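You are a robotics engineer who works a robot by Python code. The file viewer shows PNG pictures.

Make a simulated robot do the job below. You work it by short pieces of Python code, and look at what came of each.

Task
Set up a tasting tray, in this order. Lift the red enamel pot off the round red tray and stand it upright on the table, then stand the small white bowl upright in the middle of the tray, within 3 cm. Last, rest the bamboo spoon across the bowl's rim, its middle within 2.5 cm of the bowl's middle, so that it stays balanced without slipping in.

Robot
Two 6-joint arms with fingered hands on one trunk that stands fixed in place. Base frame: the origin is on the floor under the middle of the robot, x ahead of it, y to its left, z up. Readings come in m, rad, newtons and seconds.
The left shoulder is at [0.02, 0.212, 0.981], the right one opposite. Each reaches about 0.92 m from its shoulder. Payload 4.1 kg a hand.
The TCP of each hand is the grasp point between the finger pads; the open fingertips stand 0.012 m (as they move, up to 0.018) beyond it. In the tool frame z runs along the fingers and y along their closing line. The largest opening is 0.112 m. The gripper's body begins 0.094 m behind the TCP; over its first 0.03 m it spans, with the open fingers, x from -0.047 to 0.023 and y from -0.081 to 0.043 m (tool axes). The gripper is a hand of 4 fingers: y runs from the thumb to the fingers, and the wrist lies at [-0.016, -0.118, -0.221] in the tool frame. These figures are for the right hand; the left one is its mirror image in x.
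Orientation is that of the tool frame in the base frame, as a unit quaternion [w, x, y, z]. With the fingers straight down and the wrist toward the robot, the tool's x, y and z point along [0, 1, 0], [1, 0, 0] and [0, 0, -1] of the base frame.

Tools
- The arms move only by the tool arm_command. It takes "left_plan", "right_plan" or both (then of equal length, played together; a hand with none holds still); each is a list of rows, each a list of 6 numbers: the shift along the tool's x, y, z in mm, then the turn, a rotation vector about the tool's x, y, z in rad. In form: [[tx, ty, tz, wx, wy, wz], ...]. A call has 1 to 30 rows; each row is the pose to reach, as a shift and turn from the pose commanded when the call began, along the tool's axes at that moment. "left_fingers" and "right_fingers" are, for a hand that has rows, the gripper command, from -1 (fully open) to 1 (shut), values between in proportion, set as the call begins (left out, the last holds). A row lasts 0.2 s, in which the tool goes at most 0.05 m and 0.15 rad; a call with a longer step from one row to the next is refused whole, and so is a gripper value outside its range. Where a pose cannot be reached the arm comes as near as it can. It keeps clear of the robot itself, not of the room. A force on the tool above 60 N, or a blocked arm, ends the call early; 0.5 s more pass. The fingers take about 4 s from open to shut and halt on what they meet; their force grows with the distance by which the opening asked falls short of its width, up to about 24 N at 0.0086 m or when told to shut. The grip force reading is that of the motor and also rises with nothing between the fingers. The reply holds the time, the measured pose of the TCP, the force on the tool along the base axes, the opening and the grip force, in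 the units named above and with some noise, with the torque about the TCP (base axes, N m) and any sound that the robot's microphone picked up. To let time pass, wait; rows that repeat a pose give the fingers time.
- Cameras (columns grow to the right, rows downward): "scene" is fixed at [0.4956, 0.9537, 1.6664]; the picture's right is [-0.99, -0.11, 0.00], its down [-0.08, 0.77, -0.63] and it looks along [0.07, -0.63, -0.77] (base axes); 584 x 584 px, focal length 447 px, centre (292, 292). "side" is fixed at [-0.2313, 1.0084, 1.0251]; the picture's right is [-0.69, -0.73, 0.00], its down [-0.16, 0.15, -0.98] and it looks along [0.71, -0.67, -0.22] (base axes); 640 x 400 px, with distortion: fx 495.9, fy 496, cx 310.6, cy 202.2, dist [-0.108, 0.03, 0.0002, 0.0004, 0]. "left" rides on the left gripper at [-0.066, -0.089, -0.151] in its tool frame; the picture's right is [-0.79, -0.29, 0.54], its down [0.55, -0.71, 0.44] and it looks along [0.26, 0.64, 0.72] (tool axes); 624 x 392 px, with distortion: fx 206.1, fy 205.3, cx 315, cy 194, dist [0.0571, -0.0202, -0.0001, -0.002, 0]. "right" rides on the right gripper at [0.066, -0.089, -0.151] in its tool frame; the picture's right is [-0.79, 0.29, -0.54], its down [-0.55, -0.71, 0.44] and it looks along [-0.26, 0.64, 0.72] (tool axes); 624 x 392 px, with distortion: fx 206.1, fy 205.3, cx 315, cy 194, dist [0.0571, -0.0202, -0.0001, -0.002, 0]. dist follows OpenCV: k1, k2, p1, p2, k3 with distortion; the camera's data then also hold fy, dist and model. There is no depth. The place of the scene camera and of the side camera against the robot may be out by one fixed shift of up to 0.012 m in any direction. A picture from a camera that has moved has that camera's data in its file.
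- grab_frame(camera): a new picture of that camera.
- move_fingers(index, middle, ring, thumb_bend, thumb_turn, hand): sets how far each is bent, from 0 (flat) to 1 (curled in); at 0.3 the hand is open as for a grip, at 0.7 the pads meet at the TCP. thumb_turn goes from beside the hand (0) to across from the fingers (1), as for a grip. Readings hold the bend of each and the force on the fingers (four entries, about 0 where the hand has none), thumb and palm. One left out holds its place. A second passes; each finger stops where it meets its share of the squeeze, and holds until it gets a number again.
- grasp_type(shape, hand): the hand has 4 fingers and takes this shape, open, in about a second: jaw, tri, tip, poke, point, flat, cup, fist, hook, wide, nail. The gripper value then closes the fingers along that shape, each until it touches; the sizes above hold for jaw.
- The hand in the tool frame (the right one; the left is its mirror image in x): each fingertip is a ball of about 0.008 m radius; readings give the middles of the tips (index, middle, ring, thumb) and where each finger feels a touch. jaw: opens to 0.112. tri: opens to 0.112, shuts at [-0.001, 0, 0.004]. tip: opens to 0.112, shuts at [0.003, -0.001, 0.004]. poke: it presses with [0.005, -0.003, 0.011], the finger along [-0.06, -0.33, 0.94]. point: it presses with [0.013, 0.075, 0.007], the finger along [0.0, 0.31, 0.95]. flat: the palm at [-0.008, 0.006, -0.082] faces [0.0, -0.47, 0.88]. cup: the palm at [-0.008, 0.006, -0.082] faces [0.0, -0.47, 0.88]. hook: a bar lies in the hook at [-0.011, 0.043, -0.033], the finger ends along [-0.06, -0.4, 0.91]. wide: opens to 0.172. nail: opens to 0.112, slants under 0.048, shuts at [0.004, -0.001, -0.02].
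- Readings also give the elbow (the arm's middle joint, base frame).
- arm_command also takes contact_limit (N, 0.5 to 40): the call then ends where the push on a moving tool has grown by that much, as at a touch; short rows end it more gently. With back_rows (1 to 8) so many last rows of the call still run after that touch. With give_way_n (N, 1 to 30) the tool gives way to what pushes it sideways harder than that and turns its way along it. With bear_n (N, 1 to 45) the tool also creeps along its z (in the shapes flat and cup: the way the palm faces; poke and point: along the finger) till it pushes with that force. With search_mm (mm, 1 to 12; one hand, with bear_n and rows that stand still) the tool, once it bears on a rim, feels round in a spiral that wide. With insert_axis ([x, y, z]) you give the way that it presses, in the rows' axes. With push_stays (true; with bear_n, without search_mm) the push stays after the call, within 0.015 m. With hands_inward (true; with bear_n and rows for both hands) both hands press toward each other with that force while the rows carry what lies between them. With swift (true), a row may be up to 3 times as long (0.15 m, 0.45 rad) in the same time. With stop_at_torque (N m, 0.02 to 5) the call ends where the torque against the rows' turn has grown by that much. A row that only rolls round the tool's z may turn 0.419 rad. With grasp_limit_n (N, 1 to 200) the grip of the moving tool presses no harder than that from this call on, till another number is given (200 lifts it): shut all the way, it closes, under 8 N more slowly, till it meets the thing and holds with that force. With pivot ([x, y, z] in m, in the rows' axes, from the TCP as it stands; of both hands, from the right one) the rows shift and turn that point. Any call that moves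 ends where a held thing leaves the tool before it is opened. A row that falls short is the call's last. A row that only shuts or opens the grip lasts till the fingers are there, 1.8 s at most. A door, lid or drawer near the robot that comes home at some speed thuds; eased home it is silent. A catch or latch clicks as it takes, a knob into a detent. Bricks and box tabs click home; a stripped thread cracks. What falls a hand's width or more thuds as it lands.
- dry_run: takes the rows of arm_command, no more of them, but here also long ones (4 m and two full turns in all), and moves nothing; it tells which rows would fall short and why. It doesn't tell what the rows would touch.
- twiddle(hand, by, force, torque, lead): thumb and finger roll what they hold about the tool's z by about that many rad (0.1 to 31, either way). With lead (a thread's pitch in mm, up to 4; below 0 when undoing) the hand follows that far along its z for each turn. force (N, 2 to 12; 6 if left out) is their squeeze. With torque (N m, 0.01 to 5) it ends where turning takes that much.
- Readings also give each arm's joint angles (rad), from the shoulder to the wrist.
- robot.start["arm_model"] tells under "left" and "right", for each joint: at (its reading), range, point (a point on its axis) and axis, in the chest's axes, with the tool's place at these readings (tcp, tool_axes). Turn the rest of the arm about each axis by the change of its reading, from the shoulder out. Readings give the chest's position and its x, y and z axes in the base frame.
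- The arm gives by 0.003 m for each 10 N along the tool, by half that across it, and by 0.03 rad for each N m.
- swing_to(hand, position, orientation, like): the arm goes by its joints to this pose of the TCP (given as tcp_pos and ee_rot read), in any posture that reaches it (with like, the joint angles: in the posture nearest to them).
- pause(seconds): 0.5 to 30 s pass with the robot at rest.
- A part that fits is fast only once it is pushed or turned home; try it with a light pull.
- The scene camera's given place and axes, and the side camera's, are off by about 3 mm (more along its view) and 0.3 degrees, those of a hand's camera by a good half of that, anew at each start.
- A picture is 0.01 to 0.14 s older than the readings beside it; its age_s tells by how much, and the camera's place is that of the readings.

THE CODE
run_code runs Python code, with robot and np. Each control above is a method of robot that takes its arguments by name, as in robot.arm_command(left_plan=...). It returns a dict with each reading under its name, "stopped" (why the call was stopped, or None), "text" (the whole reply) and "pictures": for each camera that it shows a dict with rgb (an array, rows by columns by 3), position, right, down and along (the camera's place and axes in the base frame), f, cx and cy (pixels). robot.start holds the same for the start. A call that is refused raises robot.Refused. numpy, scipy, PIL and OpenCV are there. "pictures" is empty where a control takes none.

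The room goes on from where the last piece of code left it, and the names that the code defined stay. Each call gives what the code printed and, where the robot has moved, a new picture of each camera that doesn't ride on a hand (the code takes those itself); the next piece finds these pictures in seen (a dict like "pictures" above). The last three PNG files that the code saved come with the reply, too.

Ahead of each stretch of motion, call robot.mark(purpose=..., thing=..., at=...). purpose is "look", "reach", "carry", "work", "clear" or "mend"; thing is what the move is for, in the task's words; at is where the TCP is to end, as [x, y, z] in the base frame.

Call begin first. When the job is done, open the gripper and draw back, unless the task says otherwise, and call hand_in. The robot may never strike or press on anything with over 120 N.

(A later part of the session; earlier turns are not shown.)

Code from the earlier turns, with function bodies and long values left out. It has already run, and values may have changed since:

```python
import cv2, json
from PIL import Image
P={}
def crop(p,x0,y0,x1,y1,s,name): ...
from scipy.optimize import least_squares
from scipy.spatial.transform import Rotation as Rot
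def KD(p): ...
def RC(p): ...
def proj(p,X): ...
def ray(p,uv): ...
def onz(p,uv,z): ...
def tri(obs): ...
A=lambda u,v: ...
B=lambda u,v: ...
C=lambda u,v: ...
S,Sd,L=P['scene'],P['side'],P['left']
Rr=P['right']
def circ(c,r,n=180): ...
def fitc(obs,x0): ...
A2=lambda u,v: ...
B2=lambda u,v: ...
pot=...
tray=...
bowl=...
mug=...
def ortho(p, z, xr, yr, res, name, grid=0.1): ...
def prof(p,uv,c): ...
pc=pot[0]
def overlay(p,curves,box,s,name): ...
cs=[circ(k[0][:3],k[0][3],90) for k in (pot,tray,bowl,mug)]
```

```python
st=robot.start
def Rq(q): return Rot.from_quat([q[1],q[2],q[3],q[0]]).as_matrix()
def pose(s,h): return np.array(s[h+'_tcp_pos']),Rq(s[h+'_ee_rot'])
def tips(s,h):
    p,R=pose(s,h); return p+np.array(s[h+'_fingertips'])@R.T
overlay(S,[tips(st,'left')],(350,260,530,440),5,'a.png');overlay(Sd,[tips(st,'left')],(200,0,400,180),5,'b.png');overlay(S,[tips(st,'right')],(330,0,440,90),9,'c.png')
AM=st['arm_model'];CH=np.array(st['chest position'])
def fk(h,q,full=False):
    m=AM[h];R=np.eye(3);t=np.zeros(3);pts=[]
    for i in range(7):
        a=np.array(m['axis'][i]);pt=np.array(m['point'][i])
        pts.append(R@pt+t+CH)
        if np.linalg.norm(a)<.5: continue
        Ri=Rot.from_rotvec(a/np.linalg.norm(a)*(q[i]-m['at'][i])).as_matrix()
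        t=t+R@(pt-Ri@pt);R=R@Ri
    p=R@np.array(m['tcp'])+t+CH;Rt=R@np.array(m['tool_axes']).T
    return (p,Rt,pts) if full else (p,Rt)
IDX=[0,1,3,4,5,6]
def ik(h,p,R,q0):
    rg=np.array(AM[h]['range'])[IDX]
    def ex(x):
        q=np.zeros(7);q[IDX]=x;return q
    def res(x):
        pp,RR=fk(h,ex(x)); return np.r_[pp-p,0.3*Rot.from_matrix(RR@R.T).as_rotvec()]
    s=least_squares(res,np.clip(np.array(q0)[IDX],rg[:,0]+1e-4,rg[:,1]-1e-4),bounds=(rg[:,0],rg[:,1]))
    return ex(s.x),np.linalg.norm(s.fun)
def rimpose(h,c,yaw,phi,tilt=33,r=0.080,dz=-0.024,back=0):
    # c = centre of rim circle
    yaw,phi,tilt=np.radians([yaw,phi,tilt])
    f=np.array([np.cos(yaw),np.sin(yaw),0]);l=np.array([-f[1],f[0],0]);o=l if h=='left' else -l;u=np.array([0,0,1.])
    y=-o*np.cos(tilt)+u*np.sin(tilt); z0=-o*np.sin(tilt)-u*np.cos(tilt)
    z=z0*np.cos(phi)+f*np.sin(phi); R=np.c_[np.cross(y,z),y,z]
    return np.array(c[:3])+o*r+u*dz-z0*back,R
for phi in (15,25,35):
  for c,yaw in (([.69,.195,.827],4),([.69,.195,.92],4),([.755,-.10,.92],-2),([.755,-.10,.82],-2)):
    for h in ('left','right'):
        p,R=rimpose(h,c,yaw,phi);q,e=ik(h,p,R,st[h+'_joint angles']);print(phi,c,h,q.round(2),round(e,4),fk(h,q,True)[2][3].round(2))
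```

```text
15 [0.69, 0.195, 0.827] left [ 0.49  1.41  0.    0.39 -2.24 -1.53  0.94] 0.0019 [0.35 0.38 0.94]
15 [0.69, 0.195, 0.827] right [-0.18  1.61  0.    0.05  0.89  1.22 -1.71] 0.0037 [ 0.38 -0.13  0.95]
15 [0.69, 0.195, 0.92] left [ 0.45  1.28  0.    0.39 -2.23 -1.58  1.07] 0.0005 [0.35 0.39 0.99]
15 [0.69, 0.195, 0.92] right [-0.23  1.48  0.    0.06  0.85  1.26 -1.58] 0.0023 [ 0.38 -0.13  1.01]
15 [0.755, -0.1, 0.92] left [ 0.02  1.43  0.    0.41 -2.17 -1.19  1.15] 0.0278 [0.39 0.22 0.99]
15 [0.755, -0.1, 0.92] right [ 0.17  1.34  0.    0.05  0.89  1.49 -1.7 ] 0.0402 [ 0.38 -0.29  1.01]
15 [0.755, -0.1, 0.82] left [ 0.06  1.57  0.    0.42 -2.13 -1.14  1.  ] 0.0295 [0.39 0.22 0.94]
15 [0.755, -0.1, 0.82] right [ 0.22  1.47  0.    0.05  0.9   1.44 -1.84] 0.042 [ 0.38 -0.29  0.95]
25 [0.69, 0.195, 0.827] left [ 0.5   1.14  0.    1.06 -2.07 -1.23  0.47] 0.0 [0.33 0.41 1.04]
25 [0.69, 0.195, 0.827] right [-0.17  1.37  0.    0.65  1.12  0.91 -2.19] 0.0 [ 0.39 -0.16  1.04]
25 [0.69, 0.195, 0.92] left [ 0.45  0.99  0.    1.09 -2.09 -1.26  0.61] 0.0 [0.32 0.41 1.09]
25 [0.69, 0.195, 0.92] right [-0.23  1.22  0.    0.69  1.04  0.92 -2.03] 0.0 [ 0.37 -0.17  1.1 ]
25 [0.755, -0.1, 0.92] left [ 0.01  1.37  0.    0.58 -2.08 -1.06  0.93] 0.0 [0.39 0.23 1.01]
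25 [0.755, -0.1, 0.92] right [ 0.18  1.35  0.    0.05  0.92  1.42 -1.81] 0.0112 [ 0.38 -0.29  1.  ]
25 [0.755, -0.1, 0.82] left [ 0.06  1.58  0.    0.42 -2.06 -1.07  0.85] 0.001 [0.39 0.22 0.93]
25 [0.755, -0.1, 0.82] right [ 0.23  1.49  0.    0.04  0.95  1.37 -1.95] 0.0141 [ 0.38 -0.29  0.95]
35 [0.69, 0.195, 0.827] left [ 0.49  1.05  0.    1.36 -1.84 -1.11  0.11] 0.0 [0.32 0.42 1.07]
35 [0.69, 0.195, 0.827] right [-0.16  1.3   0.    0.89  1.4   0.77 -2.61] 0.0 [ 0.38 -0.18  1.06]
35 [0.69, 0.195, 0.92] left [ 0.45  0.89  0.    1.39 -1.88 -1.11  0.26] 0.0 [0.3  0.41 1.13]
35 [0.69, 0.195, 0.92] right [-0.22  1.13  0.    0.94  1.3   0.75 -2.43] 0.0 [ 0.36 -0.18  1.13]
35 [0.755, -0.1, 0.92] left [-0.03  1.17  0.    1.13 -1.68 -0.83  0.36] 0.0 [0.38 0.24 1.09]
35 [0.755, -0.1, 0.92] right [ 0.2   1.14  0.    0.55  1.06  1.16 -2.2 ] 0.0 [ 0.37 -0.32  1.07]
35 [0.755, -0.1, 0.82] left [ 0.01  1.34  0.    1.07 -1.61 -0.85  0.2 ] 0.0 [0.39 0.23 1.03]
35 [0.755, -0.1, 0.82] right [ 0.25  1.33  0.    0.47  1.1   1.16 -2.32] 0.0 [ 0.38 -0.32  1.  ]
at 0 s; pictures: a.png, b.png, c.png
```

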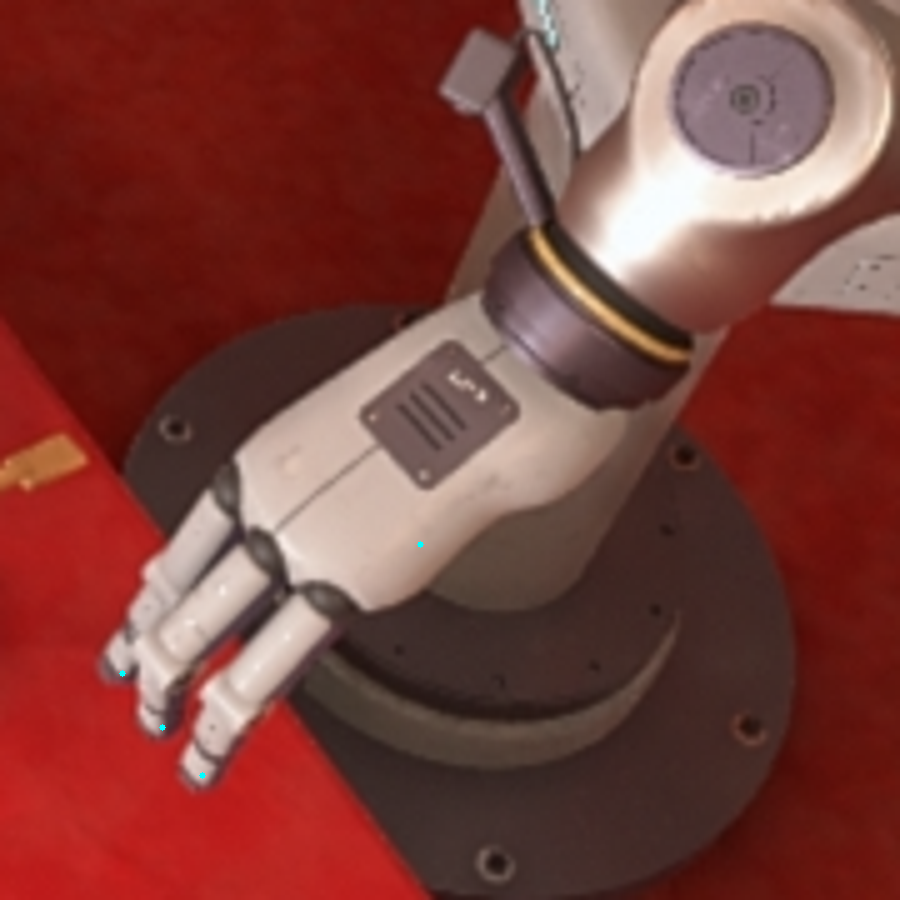

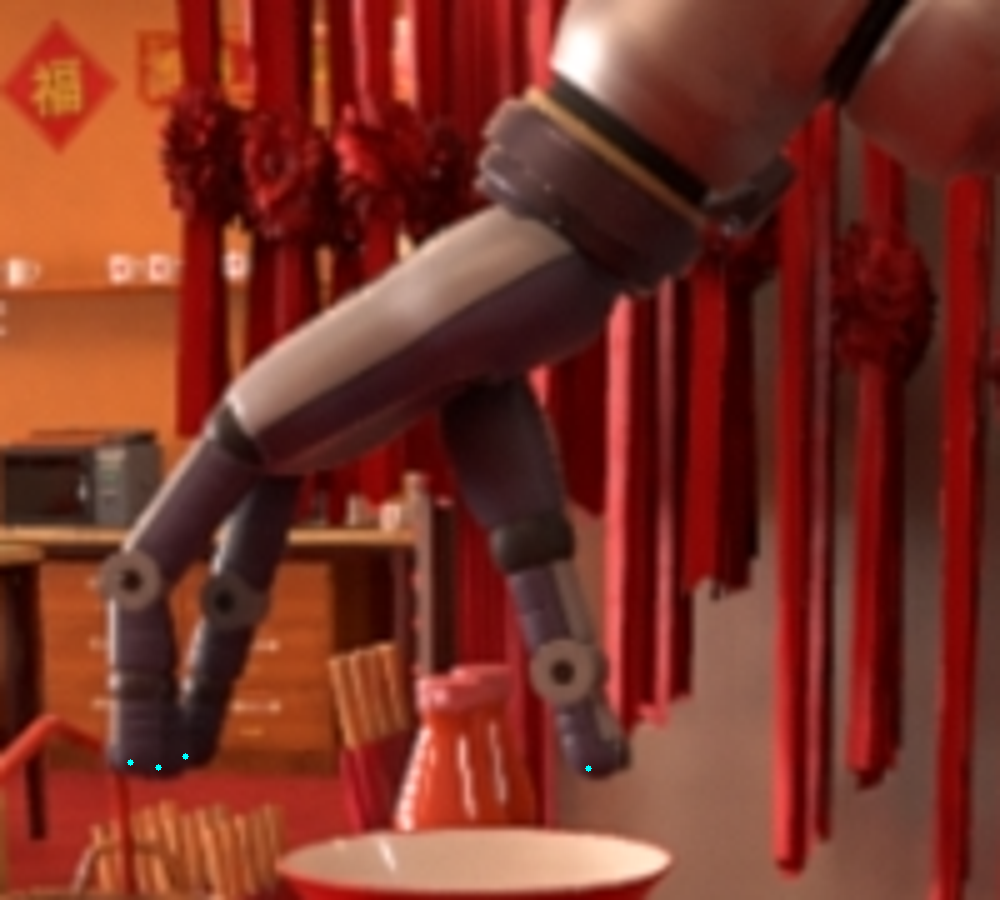

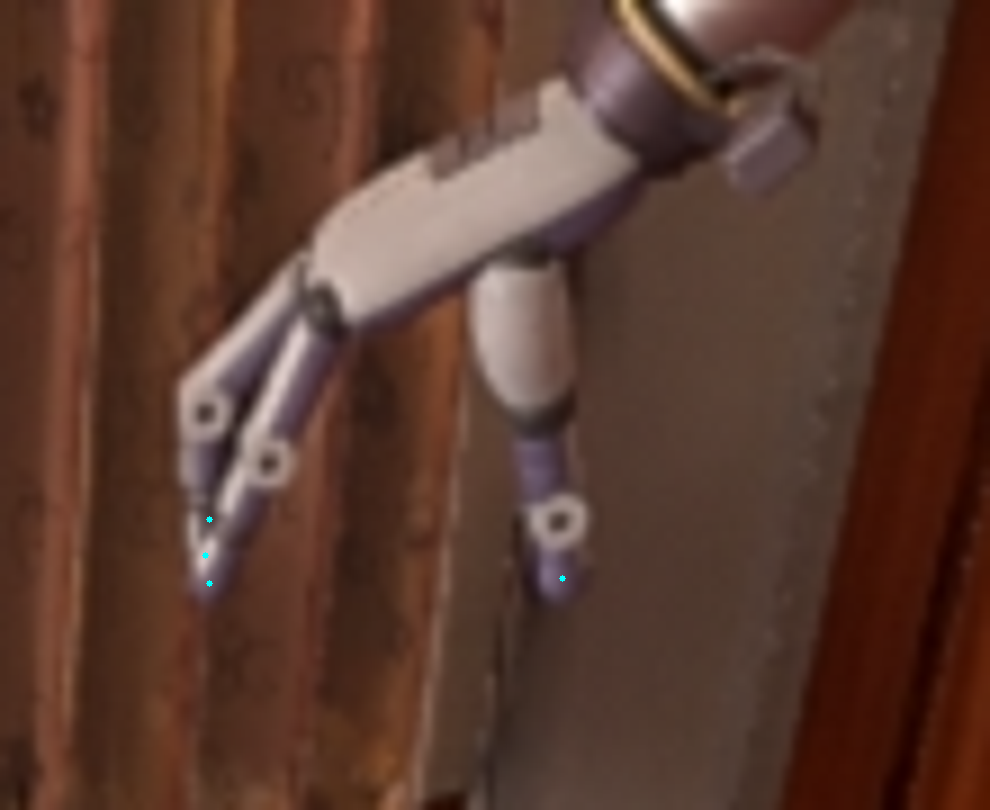

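```python
cur=st
cmd={h:pose(st,h) for h in ('left','right')}
def ease(n,a=0.3):
    t=np.linspace(0,1,2001); v=np.minimum(1,np.minimum(t,1-t)/a); v=np.sin(v*np.pi/2); s=np.cumsum(v); s=(s-s[0])/(s[-1]-s[0])
    return np.interp(np.arange(1,n+1)/n,t,s)
def torows(h,poses):
    p0,R0=cmd[h]
    return [list(map(float,np.r_[R0.T@(p-p0)*1000,Rot.from_matrix(R0.T@R).as_rotvec()])) for p,R in poses]
def steps(h,poses):
    ps=[cmd[h]]+list(poses)
    return round(max(np.linalg.norm(a[0]-b[0]) for a,b in zip(ps,ps[1:])),4),round(max(Rot.from_matrix(a[1].T@b[1]).magnitude() for a,b in zip(ps,ps[1:])),4)
def slerp(R0,R1,s): return R0@Rot.from_rotvec(s*Rot.from_matrix(R0.T@R1).as_rotvec()).as_matrix()
def lin(a,b,ss): return [(a[0]+(b[0]-a[0])*s,slerp(a[1],b[1],s)) for s in ss]
def jpath(h,goal,n,q0=None):
    q0=np.array(cur[h+'_joint angles']) if q0 is None else q0
    qa,_=ik(h,*cmd[h],q0); qb,e=ik(h,*goal,q0); assert e<1e-3
    out=[fk(h,qa+(qb-qa)*s) for s in ease(n)]; out[-1]=goal
    return out
def check(h,poses,every=2,q=None):
    q=np.array(cur[h+'_joint angles']) if q is None else q
    for i,(p,R) in enumerate(poses):
        q,e=ik(h,p,R,q)
        if i%every==0 or i==len(poses)-1 or e>1e-3: print(h,i,p.round(3),q.round(2),round(e,4))
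    return q
def show(r,hs=('left','right')):
    print('t',r['clock'],'stopped',r['stopped'])
    for h in hs:
        for k in r:
            if k.startswith(h+'_') and k not in (h+'_elbow',): print(' ',k,r[k])
    for l in r['text'].split('\n'):
        if not l.startswith(('left_','right_','chest','clock')): print(' >',l)
def go(left=None,right=None,dry=False,quiet=False,**kw):
    global cur
    a={}
    if left is not None:a['left_plan']=torows('left',left)
    if right is not None:a['right_plan']=torows('right',right)
    if dry:
        r=robot.dry_run(**a);print(r['text']);return r
    r=robot.arm_command(**a,**kw);cur=r
    hs=[]
    for h,ps in (('left',left),('right',right)):
        if ps is not None:
            cmd[h]=ps[-1] if not r['stopped'] else pose(r,h); hs.append(h)
    if not quiet: show(r,hs)
    return r
PC=np.array([0.690,0.1945,0.827])
def rp(h,c,yaw): return rimpose(h,c,yaw,35,tilt=34,r=0.0778,dz=-0.028)
G={h:rp(h,PC,5) for h in cmd}
PRE={h:(G[h][0]-0.085*G[h][1][:,2],G[h][1]) for h in cmd}
pl=jpath('left',PRE['left'],21);pr=jpath('right',PRE['right'],21)
print(steps('left',pl),steps('right',pr))
check('left',pl);check('right',pr)
go(pl,pr,dry=True)
```

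```text
(np.float64(0.0259), 0.1314) (np.float64(0.0456), 0.1186)
left 0 [0.334 0.549 0.939] [ 0.84 -0.06  0.    2.33 -1.9   0.03  1.55] 0.0
left 2 [0.357 0.542 0.932] [ 0.83 -0.01  0.    2.28 -1.89 -0.04  1.46] 0.0
left 4 [0.396 0.526 0.92 ] [ 0.8   0.09  0.    2.21 -1.89 -0.16  1.31] 0.0
left 6 [0.441 0.505 0.907] [ 0.76  0.2   0.    2.12 -1.88 -0.3   1.13] 0.0
left 8 [0.483 0.479 0.895] [ 0.73  0.31  0.    2.03 -1.88 -0.45  0.95] 0.0
left 10 [0.522 0.449 0.884] [ 0.7   0.42  0.    1.94 -1.87 -0.59  0.77] 0.0
left 12 [0.558 0.415 0.874] [ 0.66  0.53  0.    1.85 -1.86 -0.73  0.58] 0.0
left 14 [0.589 0.379 0.866] [ 0.63  0.64  0.    1.76 -1.86 -0.88  0.4 ] 0.0
left 16 [0.613 0.343 0.86 ] [ 0.59  0.74  0.    1.68 -1.85 -1.01  0.23] 0.0
left 18 [0.627 0.316 0.858] [ 0.57  0.81  0.    1.62 -1.85 -1.11  0.11] 0.0
left 20 [0.631 0.307 0.857] [ 0.56  0.84  0.    1.6  -1.85 -1.15  0.06] 0.0
right 0 [ 0.402 -0.561  1.013] [ 0.61  0.13  0.    1.54  0.19  0.78 -0.83] 0.0
right 2 [ 0.432 -0.535  0.999] [ 0.57  0.18  0.    1.52  0.26  0.78 -0.94] 0.0
right 4 [ 0.481 -0.484  0.976] [ 0.49  0.28  0.    1.48  0.39  0.79 -1.13] 0.0
right 6 [ 0.533 -0.415  0.952] [ 0.4   0.39  0.    1.44  0.55  0.79 -1.37] 0.0
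right 8 [ 0.577 -0.338  0.931] [ 0.32  0.51  0.    1.41  0.7   0.8  -1.6 ] 0.0
right 10 [ 0.612 -0.256  0.913] [ 0.23  0.62  0.    1.37  0.86  0.8  -1.84] 0.0
right 12 [ 0.637 -0.17   0.898] [ 0.14  0.74  0.    1.33  1.02  0.81 -2.07] 0.0
right 14 [ 0.651 -0.083  0.884] [ 0.05  0.85  0.    1.29  1.18  0.81 -2.31] 0.0
right 16 [ 0.656 -0.003  0.87 ] [-0.04  0.96  0.    1.25  1.32  0.81 -2.53] 0.0
right 18 [0.653 0.054 0.86 ] [-0.1   1.04  0.    1.22  1.43  0.82 -2.69] 0.0
right 20 [0.652 0.074 0.857] [-0.12  1.07  0.    1.21  1.47  0.82 -2.74] 0.0
every row is in reach
left fingertips at the last pose, as now bent (base frame): [[0.629, 0.248, 0.884], [0.647, 0.256, 0.895], [0.663, 0.267, 0.909], [0.628, 0.358, 0.82]]
right fingertips at the last pose, as now bent (base frame): [[0.64, 0.13, 0.882], [0.659, 0.125, 0.894], [0.677, 0.118, 0.907], [0.658, 0.021, 0.818]]
at 0 s; pictures: scene, side
```

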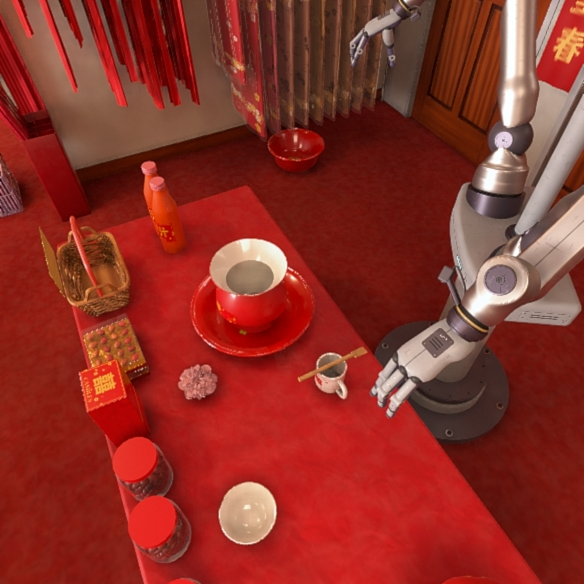

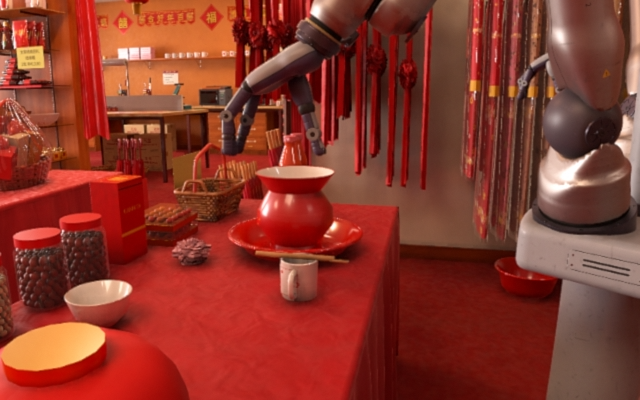

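```python
robot.mark(purpose='reach',thing='red enamel pot',at=list(map(float,G['left'][0])))
r=go(pl,pr,left_fingers=0.12,right_fingers=0.12)
def snap(cs=('scene','side','left','right')): return {c:robot.grab_frame(camera=c)['pictures'][c] for c in cs}
P1=snap()
cs=[circ(PC,0.099,120),circ(PC+[0,0,-0.046],0.065,90)]
for c,n in (('left','a.png'),('right','b.png')):
    overlay(P1[c],cs+[tips(r,c),G[c][0]],(0,0,624,392),2,n)
```

```text
t 4.6 stopped None
  left_tcp_pos [0.6319, 0.3063, 0.857]
  left_ee_rot [0.265, 0.908, 0.128, 0.299]
  left_contact_force [-0.3, 0.0, 0.1]
  left_moment [0.01, 0.0, 0.02]
  left_grip_width 0.0485
  left_finger_force 0.0
  left_shape jaw
  left_bend [0.52, 0.53, 0.52, 0.53, 1.0]
  left_finger forces [0.1, 0.0, 0.1, 0.0, 0.0, 0.1]
  left_fingertips [[-0.0092, 0.0329, 0.0053], [0.0112, 0.0317, 0.0044], [0.0312, 0.0326, 0.0008], [0.0003, -0.0328, 0.0024]]
  left_joint angles [0.56, 0.84, 0.0, 1.602, -1.843, -1.141, 0.061]
  right_tcp_pos [0.6523, 0.0756, 0.8551]
  right_ee_rot [0.277, 0.05, 0.915, 0.289]
  right_contact_force [0.0, -0.1, 0.0]
  right_moment [0.02, 0.01, 0.0]
  right_grip_width 0.048
  right_finger_force 0.1
  right_shape jaw
  right_bend [0.52, 0.52, 0.52, 0.53, 1.0]
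  right_finger forces [0.0, 0.1, 0.1, 0.0, 0.0, 0.0]
  right_fingertips [[0.009, 0.0322, 0.0049], [-0.0112, 0.0318, 0.0041], [-0.0305, 0.033, 0.0014], [0.0007, -0.0329, 0.004]]
  right_joint angles [-0.119, 1.066, 0.0, 1.215, 1.47, 0.812, -2.745]
 > left joints allow a turn about the tool's z of: [1.396, -2.443]
 > right joints allow a turn about the tool's z of: [0.698, -1.745]
at 5 s; pictures: scene, side, a.png, b.png
```

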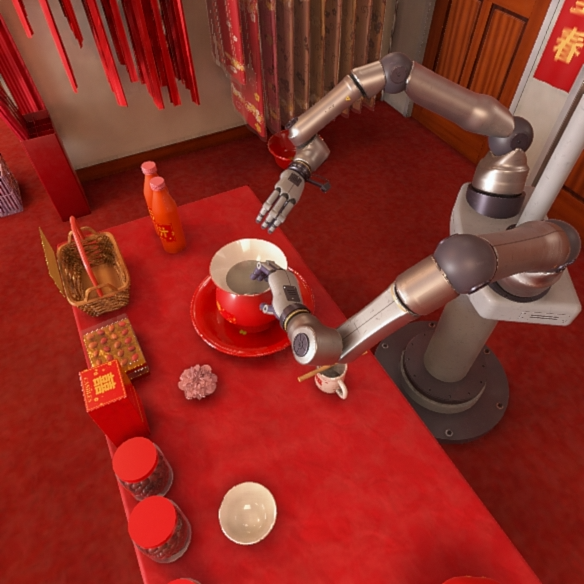

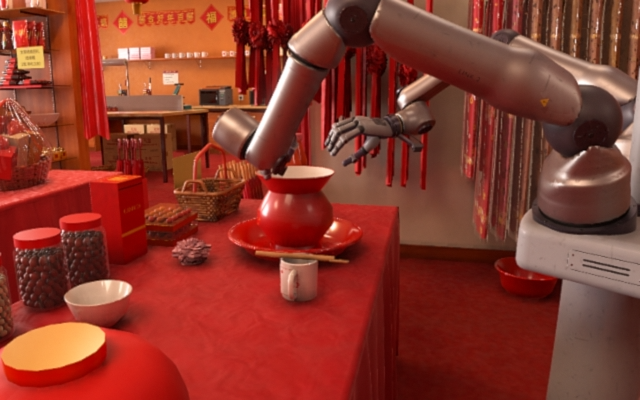

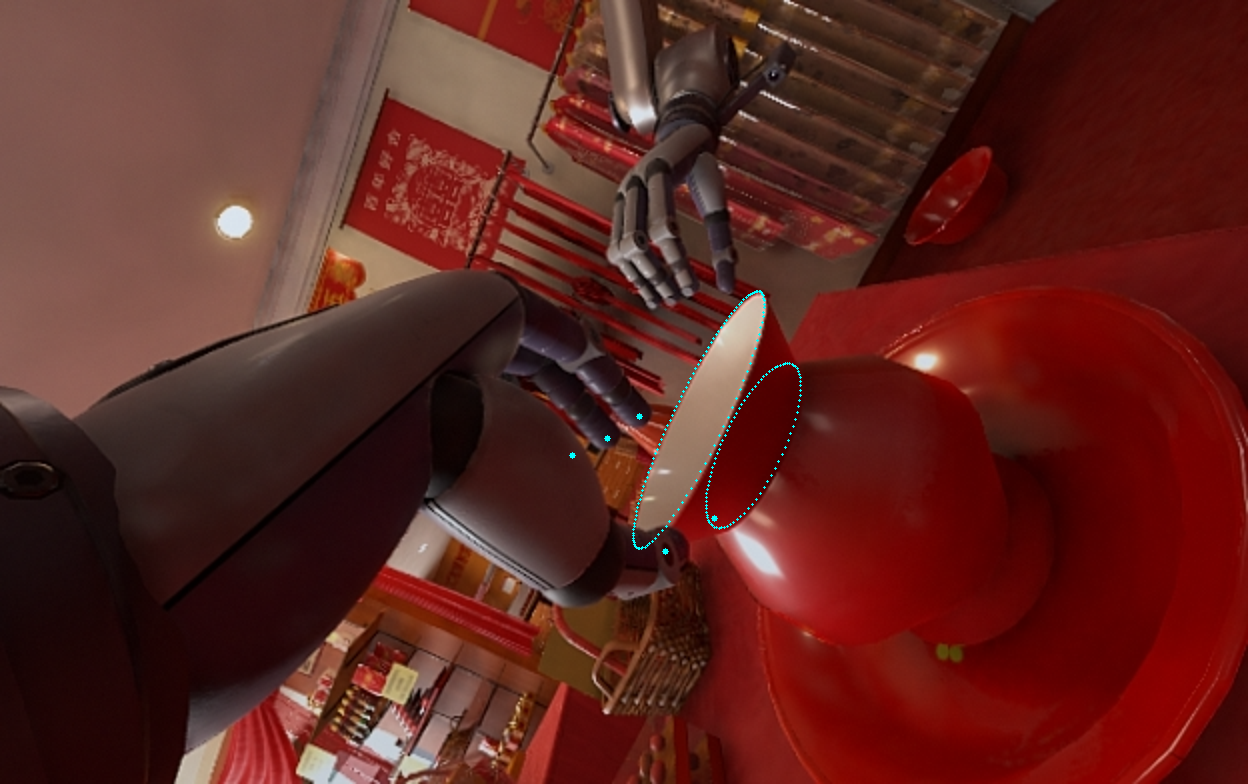

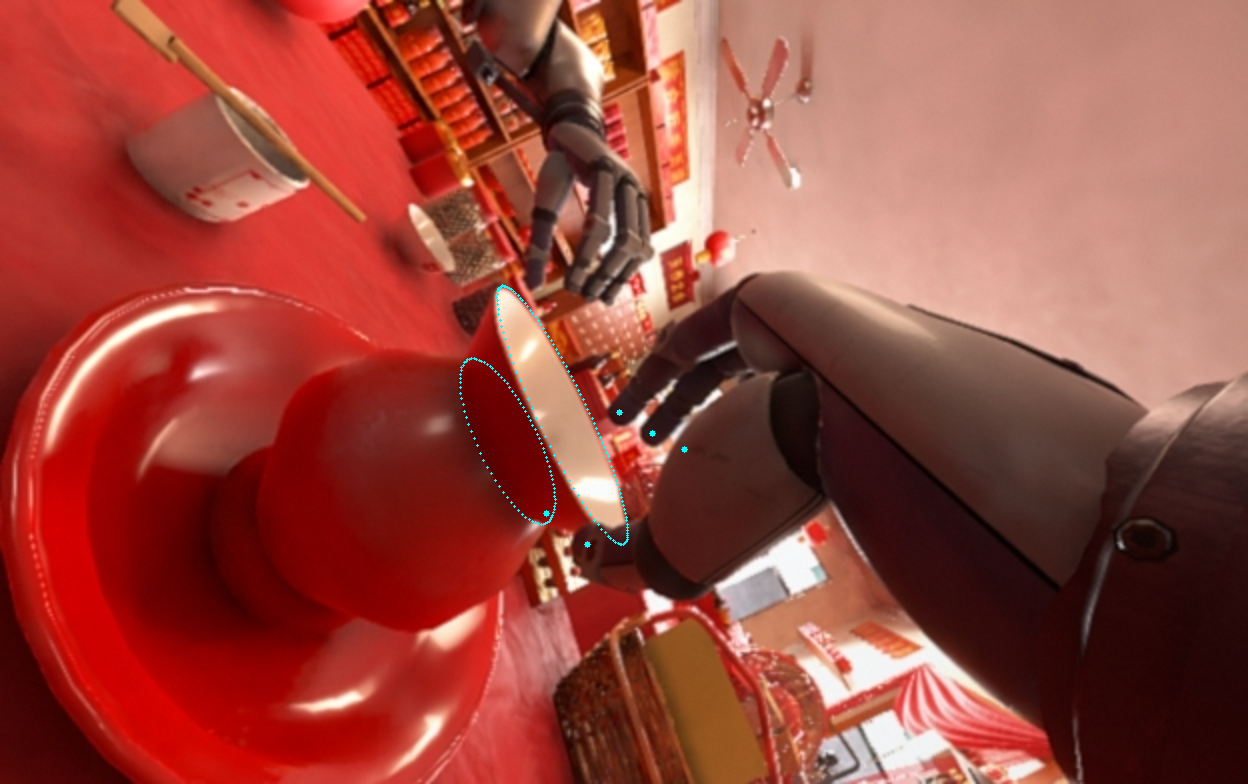

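```python
ss=ease(8,0.2)
r=go(lin(PRE['left'],G['left'],ss),lin(PRE['right'],G['right'],ss),contact_limit=4)
P2=snap()
for c,n in (('left','a.png'),('right','b.png')):
    overlay(P2[c],cs+[tips(r,'left'),tips(r,'right')],(0,0,624,392),2,n)
for h in cmd:
    t=tips(r,h)-PC; rr=np.linalg.norm(t[:,:2],axis=1)
    print(h,'r',rr,'z',t[:,2],'normal dist',-(rr-0.0778)*np.cos(.62)+(t[:,2]+.028)*np.sin(.62))
```

```text
t 8.4 stopped None
  left_tcp_pos [0.6831, 0.2724, 0.8002]
  left_ee_rot [0.265, 0.907, 0.129, 0.3]
  left_contact_force [0.3, 0.1, 0.1]
  left_moment [0.05, -0.05, -0.02]
  left_grip_width 0.0485
  left_finger_force 0.1
  left_shape jaw
  left_bend [0.52, 0.53, 0.52, 0.53, 1.0]
  left_finger forces [0.1, 0.1, 0.0, 0.0, 0.0, 0.1]
  left_fingertips [[-0.0092, 0.0329, 0.0053], [0.0112, 0.0317, 0.0044], [0.0312, 0.0326, 0.0008], [0.0003, -0.0328, 0.0024]]
  left_joint angles [0.492, 1.045, 0.0, 1.393, -1.798, -1.1, 0.079]
  right_tcp_pos [0.6989, 0.1158, 0.7968]
  right_ee_rot [0.275, 0.049, 0.915, 0.29]
  right_contact_force [-0.2, -0.4, 0.4]
  right_moment [0.01, 0.0, -0.03]
  right_grip_width 0.048
  right_finger_force 0.0
  right_shape jaw
  right_bend [0.52, 0.52, 0.52, 0.53, 1.0]
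  right_finger forces [0.0, 0.0, 0.0, 0.0, 0.0, 0.0]
  right_fingertips [[0.009, 0.0322, 0.0049], [-0.0112, 0.0318, 0.0041], [-0.0305, 0.033, 0.0014], [0.0007, -0.0329, 0.004]]
  right_joint angles [-0.152, 1.326, 0.0, 0.846, 1.381, 0.805, -2.59]
 > left joints allow a turn about the tool's z of: [1.396, -3.665]
 > right joints allow a turn about the tool's z of: [1.047, -0.698]
left r [0.0457 0.0548 0.0662 0.1044] z [-0.0164 -0.0068  0.0057 -0.0466] normal dist [ 0.0328  0.0311  0.029  -0.0325]
right r [0.0474 0.0562 0.067  0.1045] z [-0.0198 -0.0099  0.0018 -0.0516] normal dist [ 0.0295  0.0281  0.026  -0.0354]
at 8 s; pictures: scene, side, a.png, b.png
```

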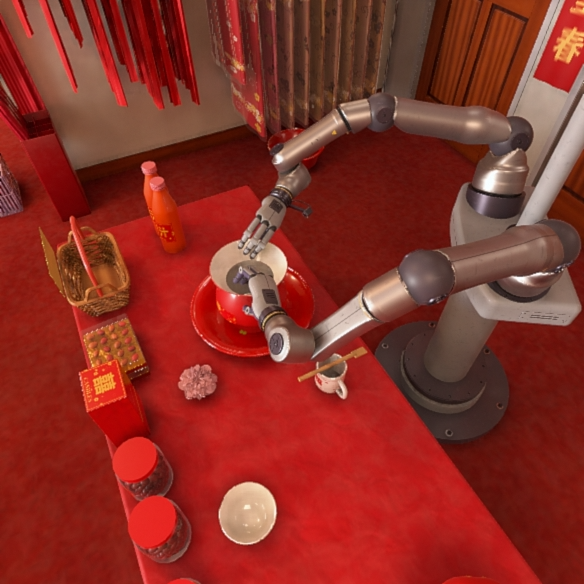

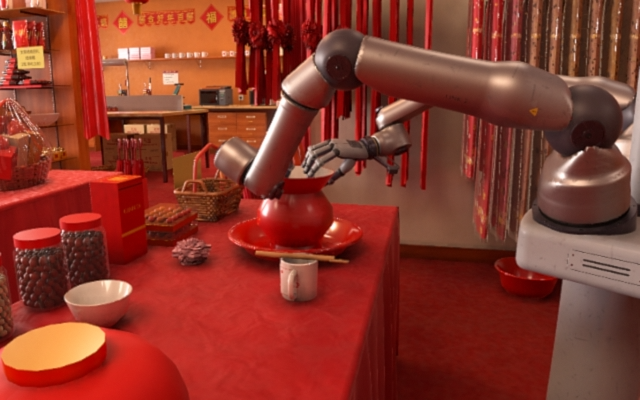

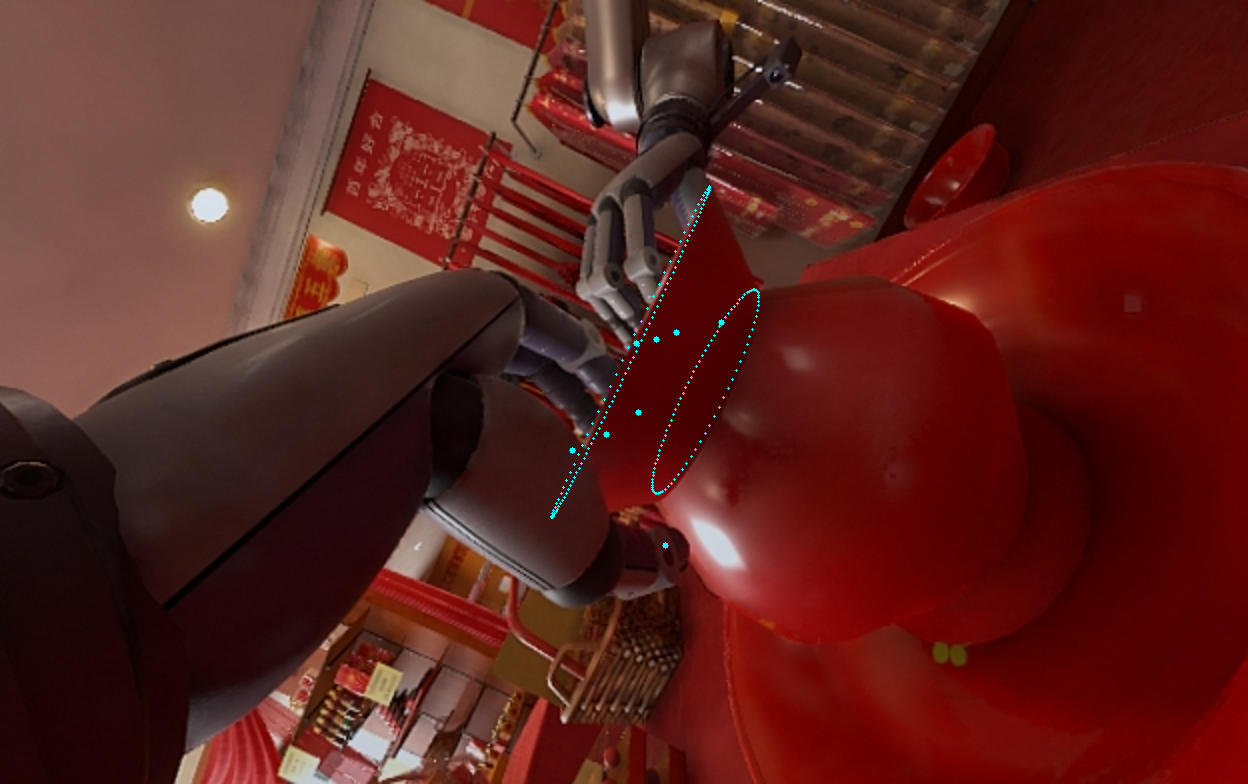

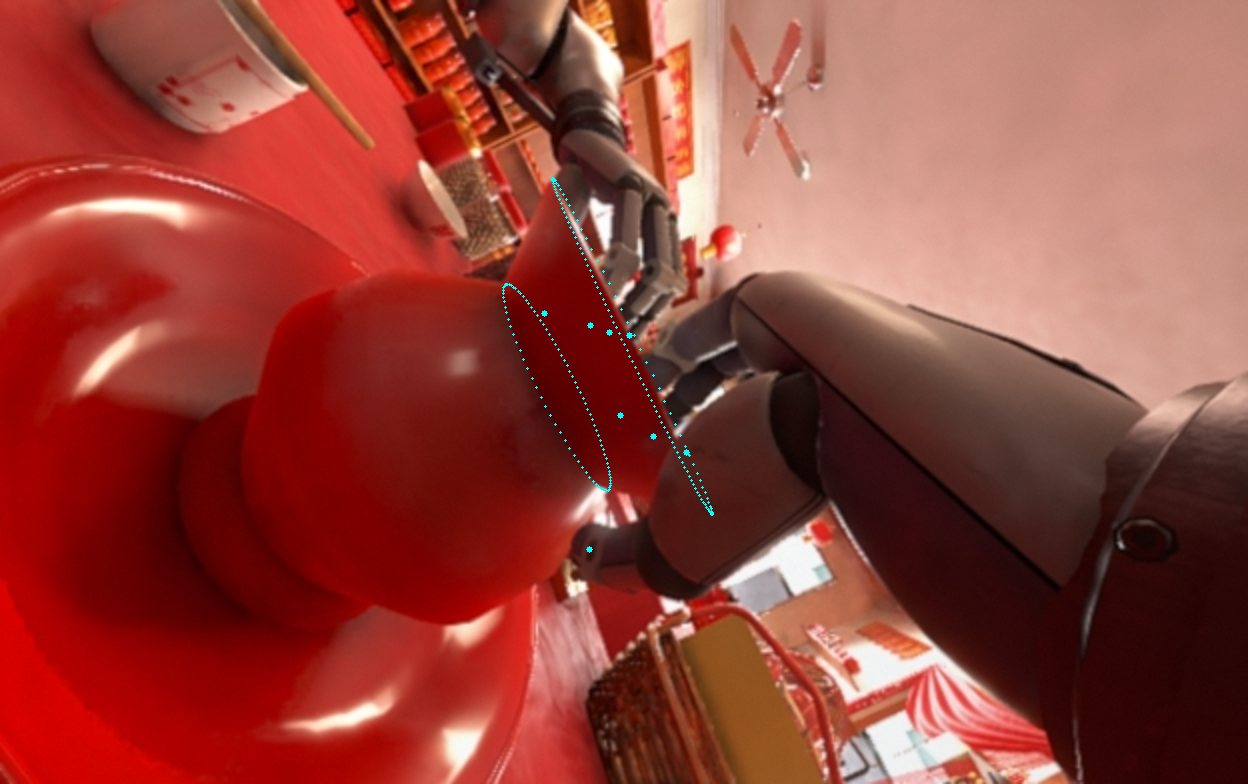

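```python
r=go([cmd['left']],[cmd['right']],left_fingers=1,right_fingers=1,grasp_limit_n=16)
for h in cmd:
    t=tips(r,h)-PC; rr=np.linalg.norm(t[:,:2],axis=1)
    print(h,'r',rr,'z',t[:,2],'normal dist',-(rr-0.0778)*np.cos(.62)+(t[:,2]+.028)*np.sin(.62))
P3=snap()
for c,n in (('left','a.png'),('right','b.png')):
    overlay(P3[c],cs+[tips(r,'left'),tips(r,'right')],(0,0,624,392),2,n)
```

```text
t 10.9 stopped None
  left_tcp_pos [0.6842, 0.2712, 0.8003]
  left_ee_rot [0.266, 0.907, 0.129, 0.3]
  left_contact_force [0.6, -1.8, 3.1]
  left_mean force [0.14, -0.68, 0.97]
  left_moment [0.01, 0.0, -0.01]
  left_grip_width 0.0
  left_finger_force 15.6
  left_shape jaw
  left_bend [0.69, 0.71, 0.7, 0.69, 1.0]
  left_finger forces [11.2, 2.3, 2.9, 0.1, 13.5, 0.0]
  left_fingertips [[-0.0054, 0.0058, 0.0045], [0.0117, 0.0052, 0.0031], [0.0289, 0.0079, 0.001], [-0.0004, -0.0088, 0.0027]]
  left_touch [[-0.0062, 0.0009, 0.0047], [0.0112, -0.001, 0.003], [0.0306, 0.0025, 0.0012], [0.0017, -0.0036, 0.0025]]
  left_joint angles [0.49, 1.044, 0.0, 1.396, -1.796, -1.1, 0.075]
  right_tcp_pos [0.6986, 0.1162, 0.7972]
  right_ee_rot [0.275, 0.049, 0.915, 0.29]
  right_contact_force [0.3, 3.4, 0.8]
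  right_mean force [-0.1, 1.15, 1.02]
  right_moment [0.03, -0.03, 0.07]
  right_grip_width 0.0041
  right_finger_force 16.2
  right_shape jaw
  right_bend [0.69, 0.67, 0.66, 0.72, 1.0]
  right_finger forces [8.4, 4.3, 1.3, 0.1, 11.0, 0.1]
  right_fingertips [[0.0061, 0.01, 0.004], [-0.011, 0.0124, 0.0047], [-0.0304, 0.014, 0.0004], [0.0001, -0.0041, 0.0022]]
  right_touch [[0.0061, 0.0052, 0.0051], [-0.0127, 0.0068, 0.0048], [-0.0301, 0.007, -0.0006], [0.0014, 0.0016, 0.001]]
  right_joint angles [-0.152, 1.325, 0.0, 0.848, 1.384, 0.805, -2.594]
 > left joints allow a turn about the tool's z of: [1.396, -3.665]
 > right joints allow a turn about the tool's z of: [1.047, -0.698]
left r [0.0683 0.076  0.0832 0.0829] z [-0.0291 -0.0203 -0.0092 -0.0336] normal dist [ 0.0071  0.0059  0.0066 -0.0074]
right r [0.0667 0.0711 0.0813 0.0812] z [-0.0298 -0.0209 -0.0078 -0.0336] normal dist [ 0.008   0.0096  0.0089 -0.006 ]
at 11 s; pictures: scene, side, a.png, b.png
```

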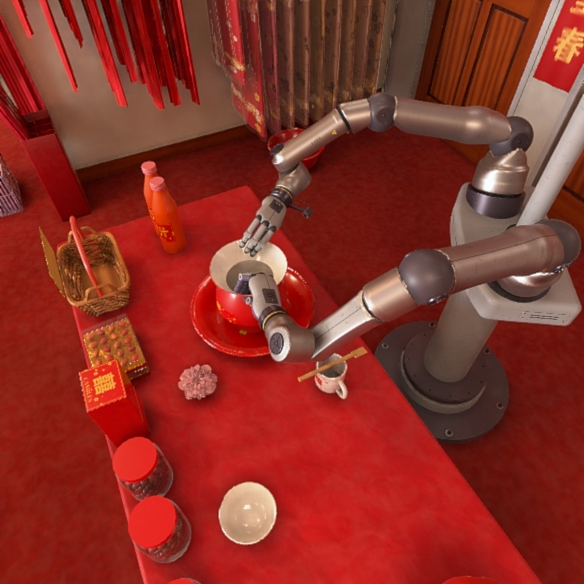

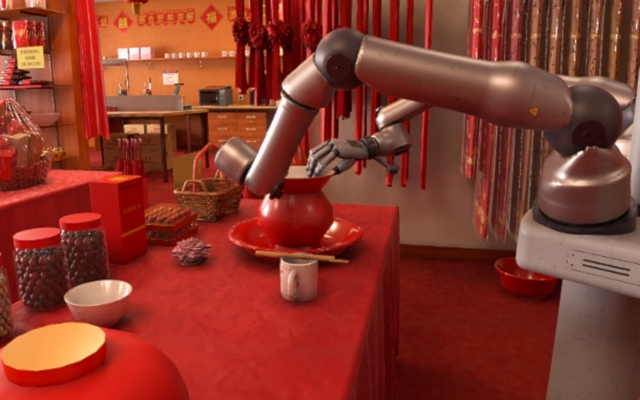

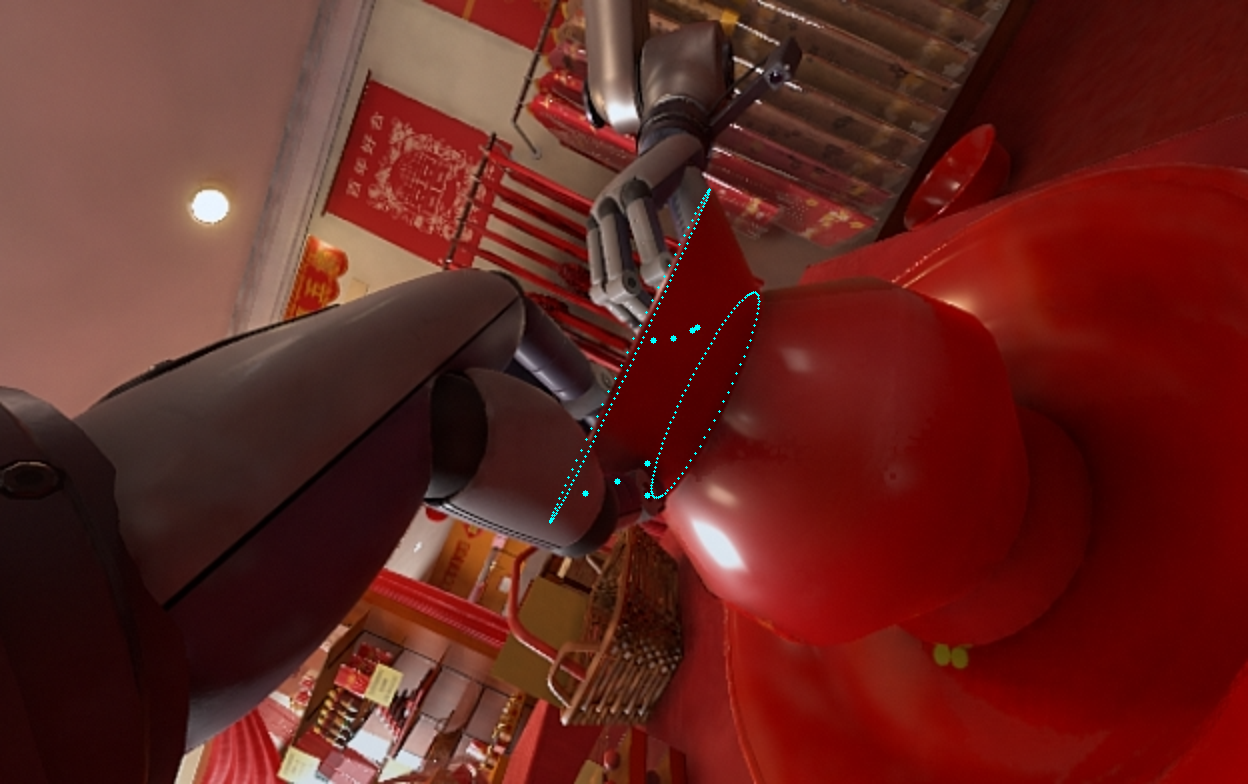

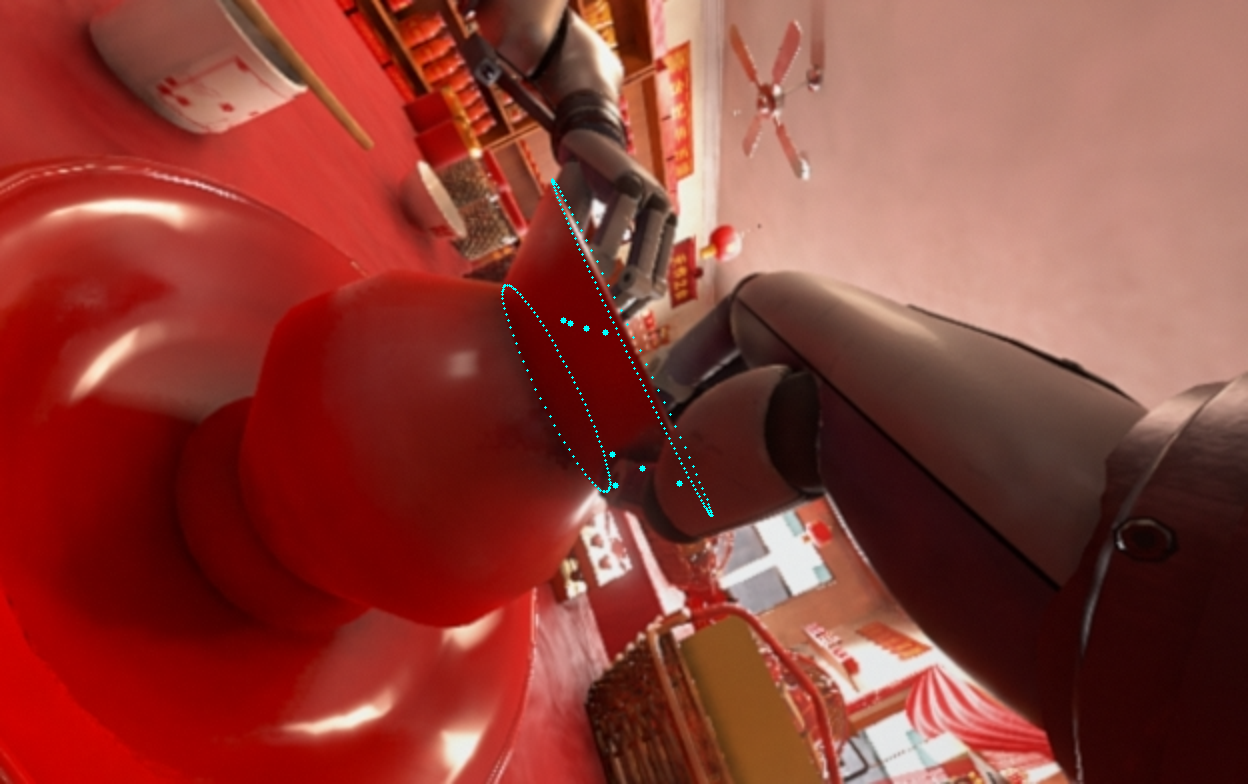

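```python
from scipy.interpolate import BSpline
def spline(ctrl,n,a=0.3,k=2):
    ctrl=np.array(ctrl,float);m=len(ctrl);k=min(k,m-1)
    kn=np.r_[[0]*k,np.linspace(0,1,m-k+1),[1]*k]
    X=BSpline(kn,ctrl,k)(np.linspace(0,1,1000)); s=np.r_[0,np.cumsum(np.linalg.norm(np.diff(X[:,:3],axis=0),axis=1))]; s/=s[-1]
    return np.array([np.interp(ease(n,a),s,X[:,j]) for j in range(X.shape[1])]).T
PD=np.array([0.755,-0.105,0.827])
up=spline([[*PC,5],[*(PC+[0,0,.075]),5]],6)
car=spline([[*(PC+[0,0,.075]),5],[*(PC+[0.005,-0.03,.09]),4],[*(PD+[0,0,.09]),-9],[*(PD+[0,0,.008]),-9]],18)
for h in cmd:
    check(h,[rp(h,c[:3],c[3]) for c in np.r_[up,car,[[*(PD+[0,0,-.02]),-9]]]],4)
for c in car: print(round(np.linalg.norm(c[:2]-PC[:2]),3),round(c[2]-.2,3),end=' | ')
robot.mark(purpose='carry',thing='red enamel pot',at=list(map(float,rp('left',PD+[0,0,-.008],-9)[0])))
r=go(*[[rp(h,c[:3],c[3]) for c in up] for h in ('left','right')])
P4=snap()
cs=[circ(PC+[0,0,.075],0.099,120),circ(PC+[0,0,-0.046+.075],0.065,90),circ(PC+[0,0,-0.2+.075],0.065,90)]
for c,n in (('left','a.png'),('right','b.png')):
    overlay(P4[c],cs+[tips(r,'left'),tips(r,'right')],(0,0,624,392),2,n)
```

```text
left 0 [0.683 0.272 0.806] [ 0.49  1.04  0.    1.4  -1.8  -1.1   0.09] 0.0
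left 4 [0.683 0.272 0.867] [ 0.46  0.92  0.    1.43 -1.82 -1.1   0.18] 0.0
left 8 [0.69  0.243 0.882] [ 0.4   0.91  0.    1.44 -1.81 -1.08  0.2 ] 0.0
left 12 [0.716 0.151 0.889] [ 0.25  0.99  0.    1.36 -1.78 -1.02  0.25] 0.0
left 16 [0.744 0.053 0.885] [ 0.11  1.14  0.    1.13 -1.81 -0.99  0.38] 0.0
left 20 [ 0.766 -0.023  0.837] [ 0.04  1.46  0.    0.64 -1.92 -1.04  0.6 ] 0.0
left 22 [ 0.767 -0.028  0.811] [ 0.05  1.59  0.    0.43 -1.96 -1.08  0.68] 0.0013
left 23 [ 0.767 -0.028  0.807] [ 0.05  1.59  0.    0.43 -1.96 -1.07  0.67] 0.0016
left 24 [ 0.767 -0.028  0.779] [ 0.06  1.63  0.    0.43 -1.94 -1.06  0.62] 0.0047
right 0 [0.697 0.117 0.806] [-0.16  1.31  0.    0.86  1.38  0.8  -2.58] 0.0
right 4 [0.697 0.117 0.867] [-0.2   1.19  0.    0.9   1.33  0.79 -2.48] 0.0
right 8 [0.701 0.088 0.882] [-0.16  1.14  0.    0.94  1.31  0.8  -2.47] 0.0
right 12 [ 0.715 -0.005  0.889] [-0.03  1.06  0.    1.    1.29  0.85 -2.48] 0.0
right 16 [ 0.73  -0.102  0.885] [ 0.1   1.03  0.    0.96  1.25  0.91 -2.46] 0.0
right 20 [ 0.742 -0.176  0.837] [ 0.23  1.11  0.    0.86  1.24  0.98 -2.49] 0.0
right 24 [ 0.743 -0.182  0.779] [ 0.27  1.23  0.    0.78  1.26  0.99 -2.55] 0.0
0.003 0.703 | 0.013 0.707 | 0.03 0.71 | 0.051 0.713 | 0.074 0.715 | 0.099 0.716 | 0.124 0.717 | 0.149 0.717 | 0.174 0.717 | 0.199 0.716 | 0.224 0.713 | 0.248 0.707 | 0.271 0.697 | 0.289 0.682 | 0.301 0.665 | 0.305 0.649 | 0.306 0.639 | 0.306 0.635 | t 12.6 stopped None
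  left_tcp_pos [0.6836, 0.2708, 0.8738]
  left_ee_rot [0.266, 0.908, 0.129, 0.298]
  left_contact_force [-1.0, -3.1, -3.4]
  left_moment [0.02, 0.0, -0.03]
  left_grip_width 0.0
  left_finger_force 16.0
  left_shape jaw
  left_bend [0.7, 0.71, 0.7, 0.69, 1.0]
  left_finger forces [10.2, 1.7, 2.2, 0.0, 13.8, 0.0]
  left_fingertips [[-0.0058, 0.0052, 0.0047], [0.0103, 0.0037, 0.0028], [0.0283, 0.0069, -0.0006], [-0.0004, -0.0088, 0.0027]]
  left_touch [[-0.0071, 0.0001, 0.0052], [0.011, -0.0026, 0.0019], [0.0306, 0.0018, 0.0017], [0.0004, -0.0034, 0.003]]
  left_joint angles [0.454, 0.911, 0.0, 1.429, -1.824, -1.098, 0.194]
  right_tcp_pos [0.6982, 0.1164, 0.873]
  right_ee_rot [0.276, 0.05, 0.915, 0.289]
  right_contact_force [-0.5, 2.9, -3.1]
  right_moment [0.0, -0.02, 0.07]
  right_grip_width 0.0045
  right_finger_force 15.7
  right_shape jaw
  right_bend [0.69, 0.67, 0.67, 0.72, 1.0]
  right_finger forces [7.4, 3.9, 0.9, 0.0, 11.9, 0.0]
  right_fingertips [[0.0061, 0.01, 0.004], [-0.011, 0.0124, 0.0047], [-0.0304, 0.014, 0.0004], [0.0001, -0.0041, 0.0022]]
  right_touch [[0.0063, 0.0038, 0.0041], [-0.0121, 0.006, 0.0046], [-0.0296, 0.0069, -0.0008], [0.0008, 0.0019, 0.0006]]
  right_joint angles [-0.201, 1.185, 0.0, 0.904, 1.319, 0.782, -2.464]
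 > left joints allow a turn about the tool's z of: [1.396, -2.269]
 > right joints allow a turn about the tool's z of: [1.047, -0.698]
at 13 s; pictures: scene, side, a.png, b.png
```

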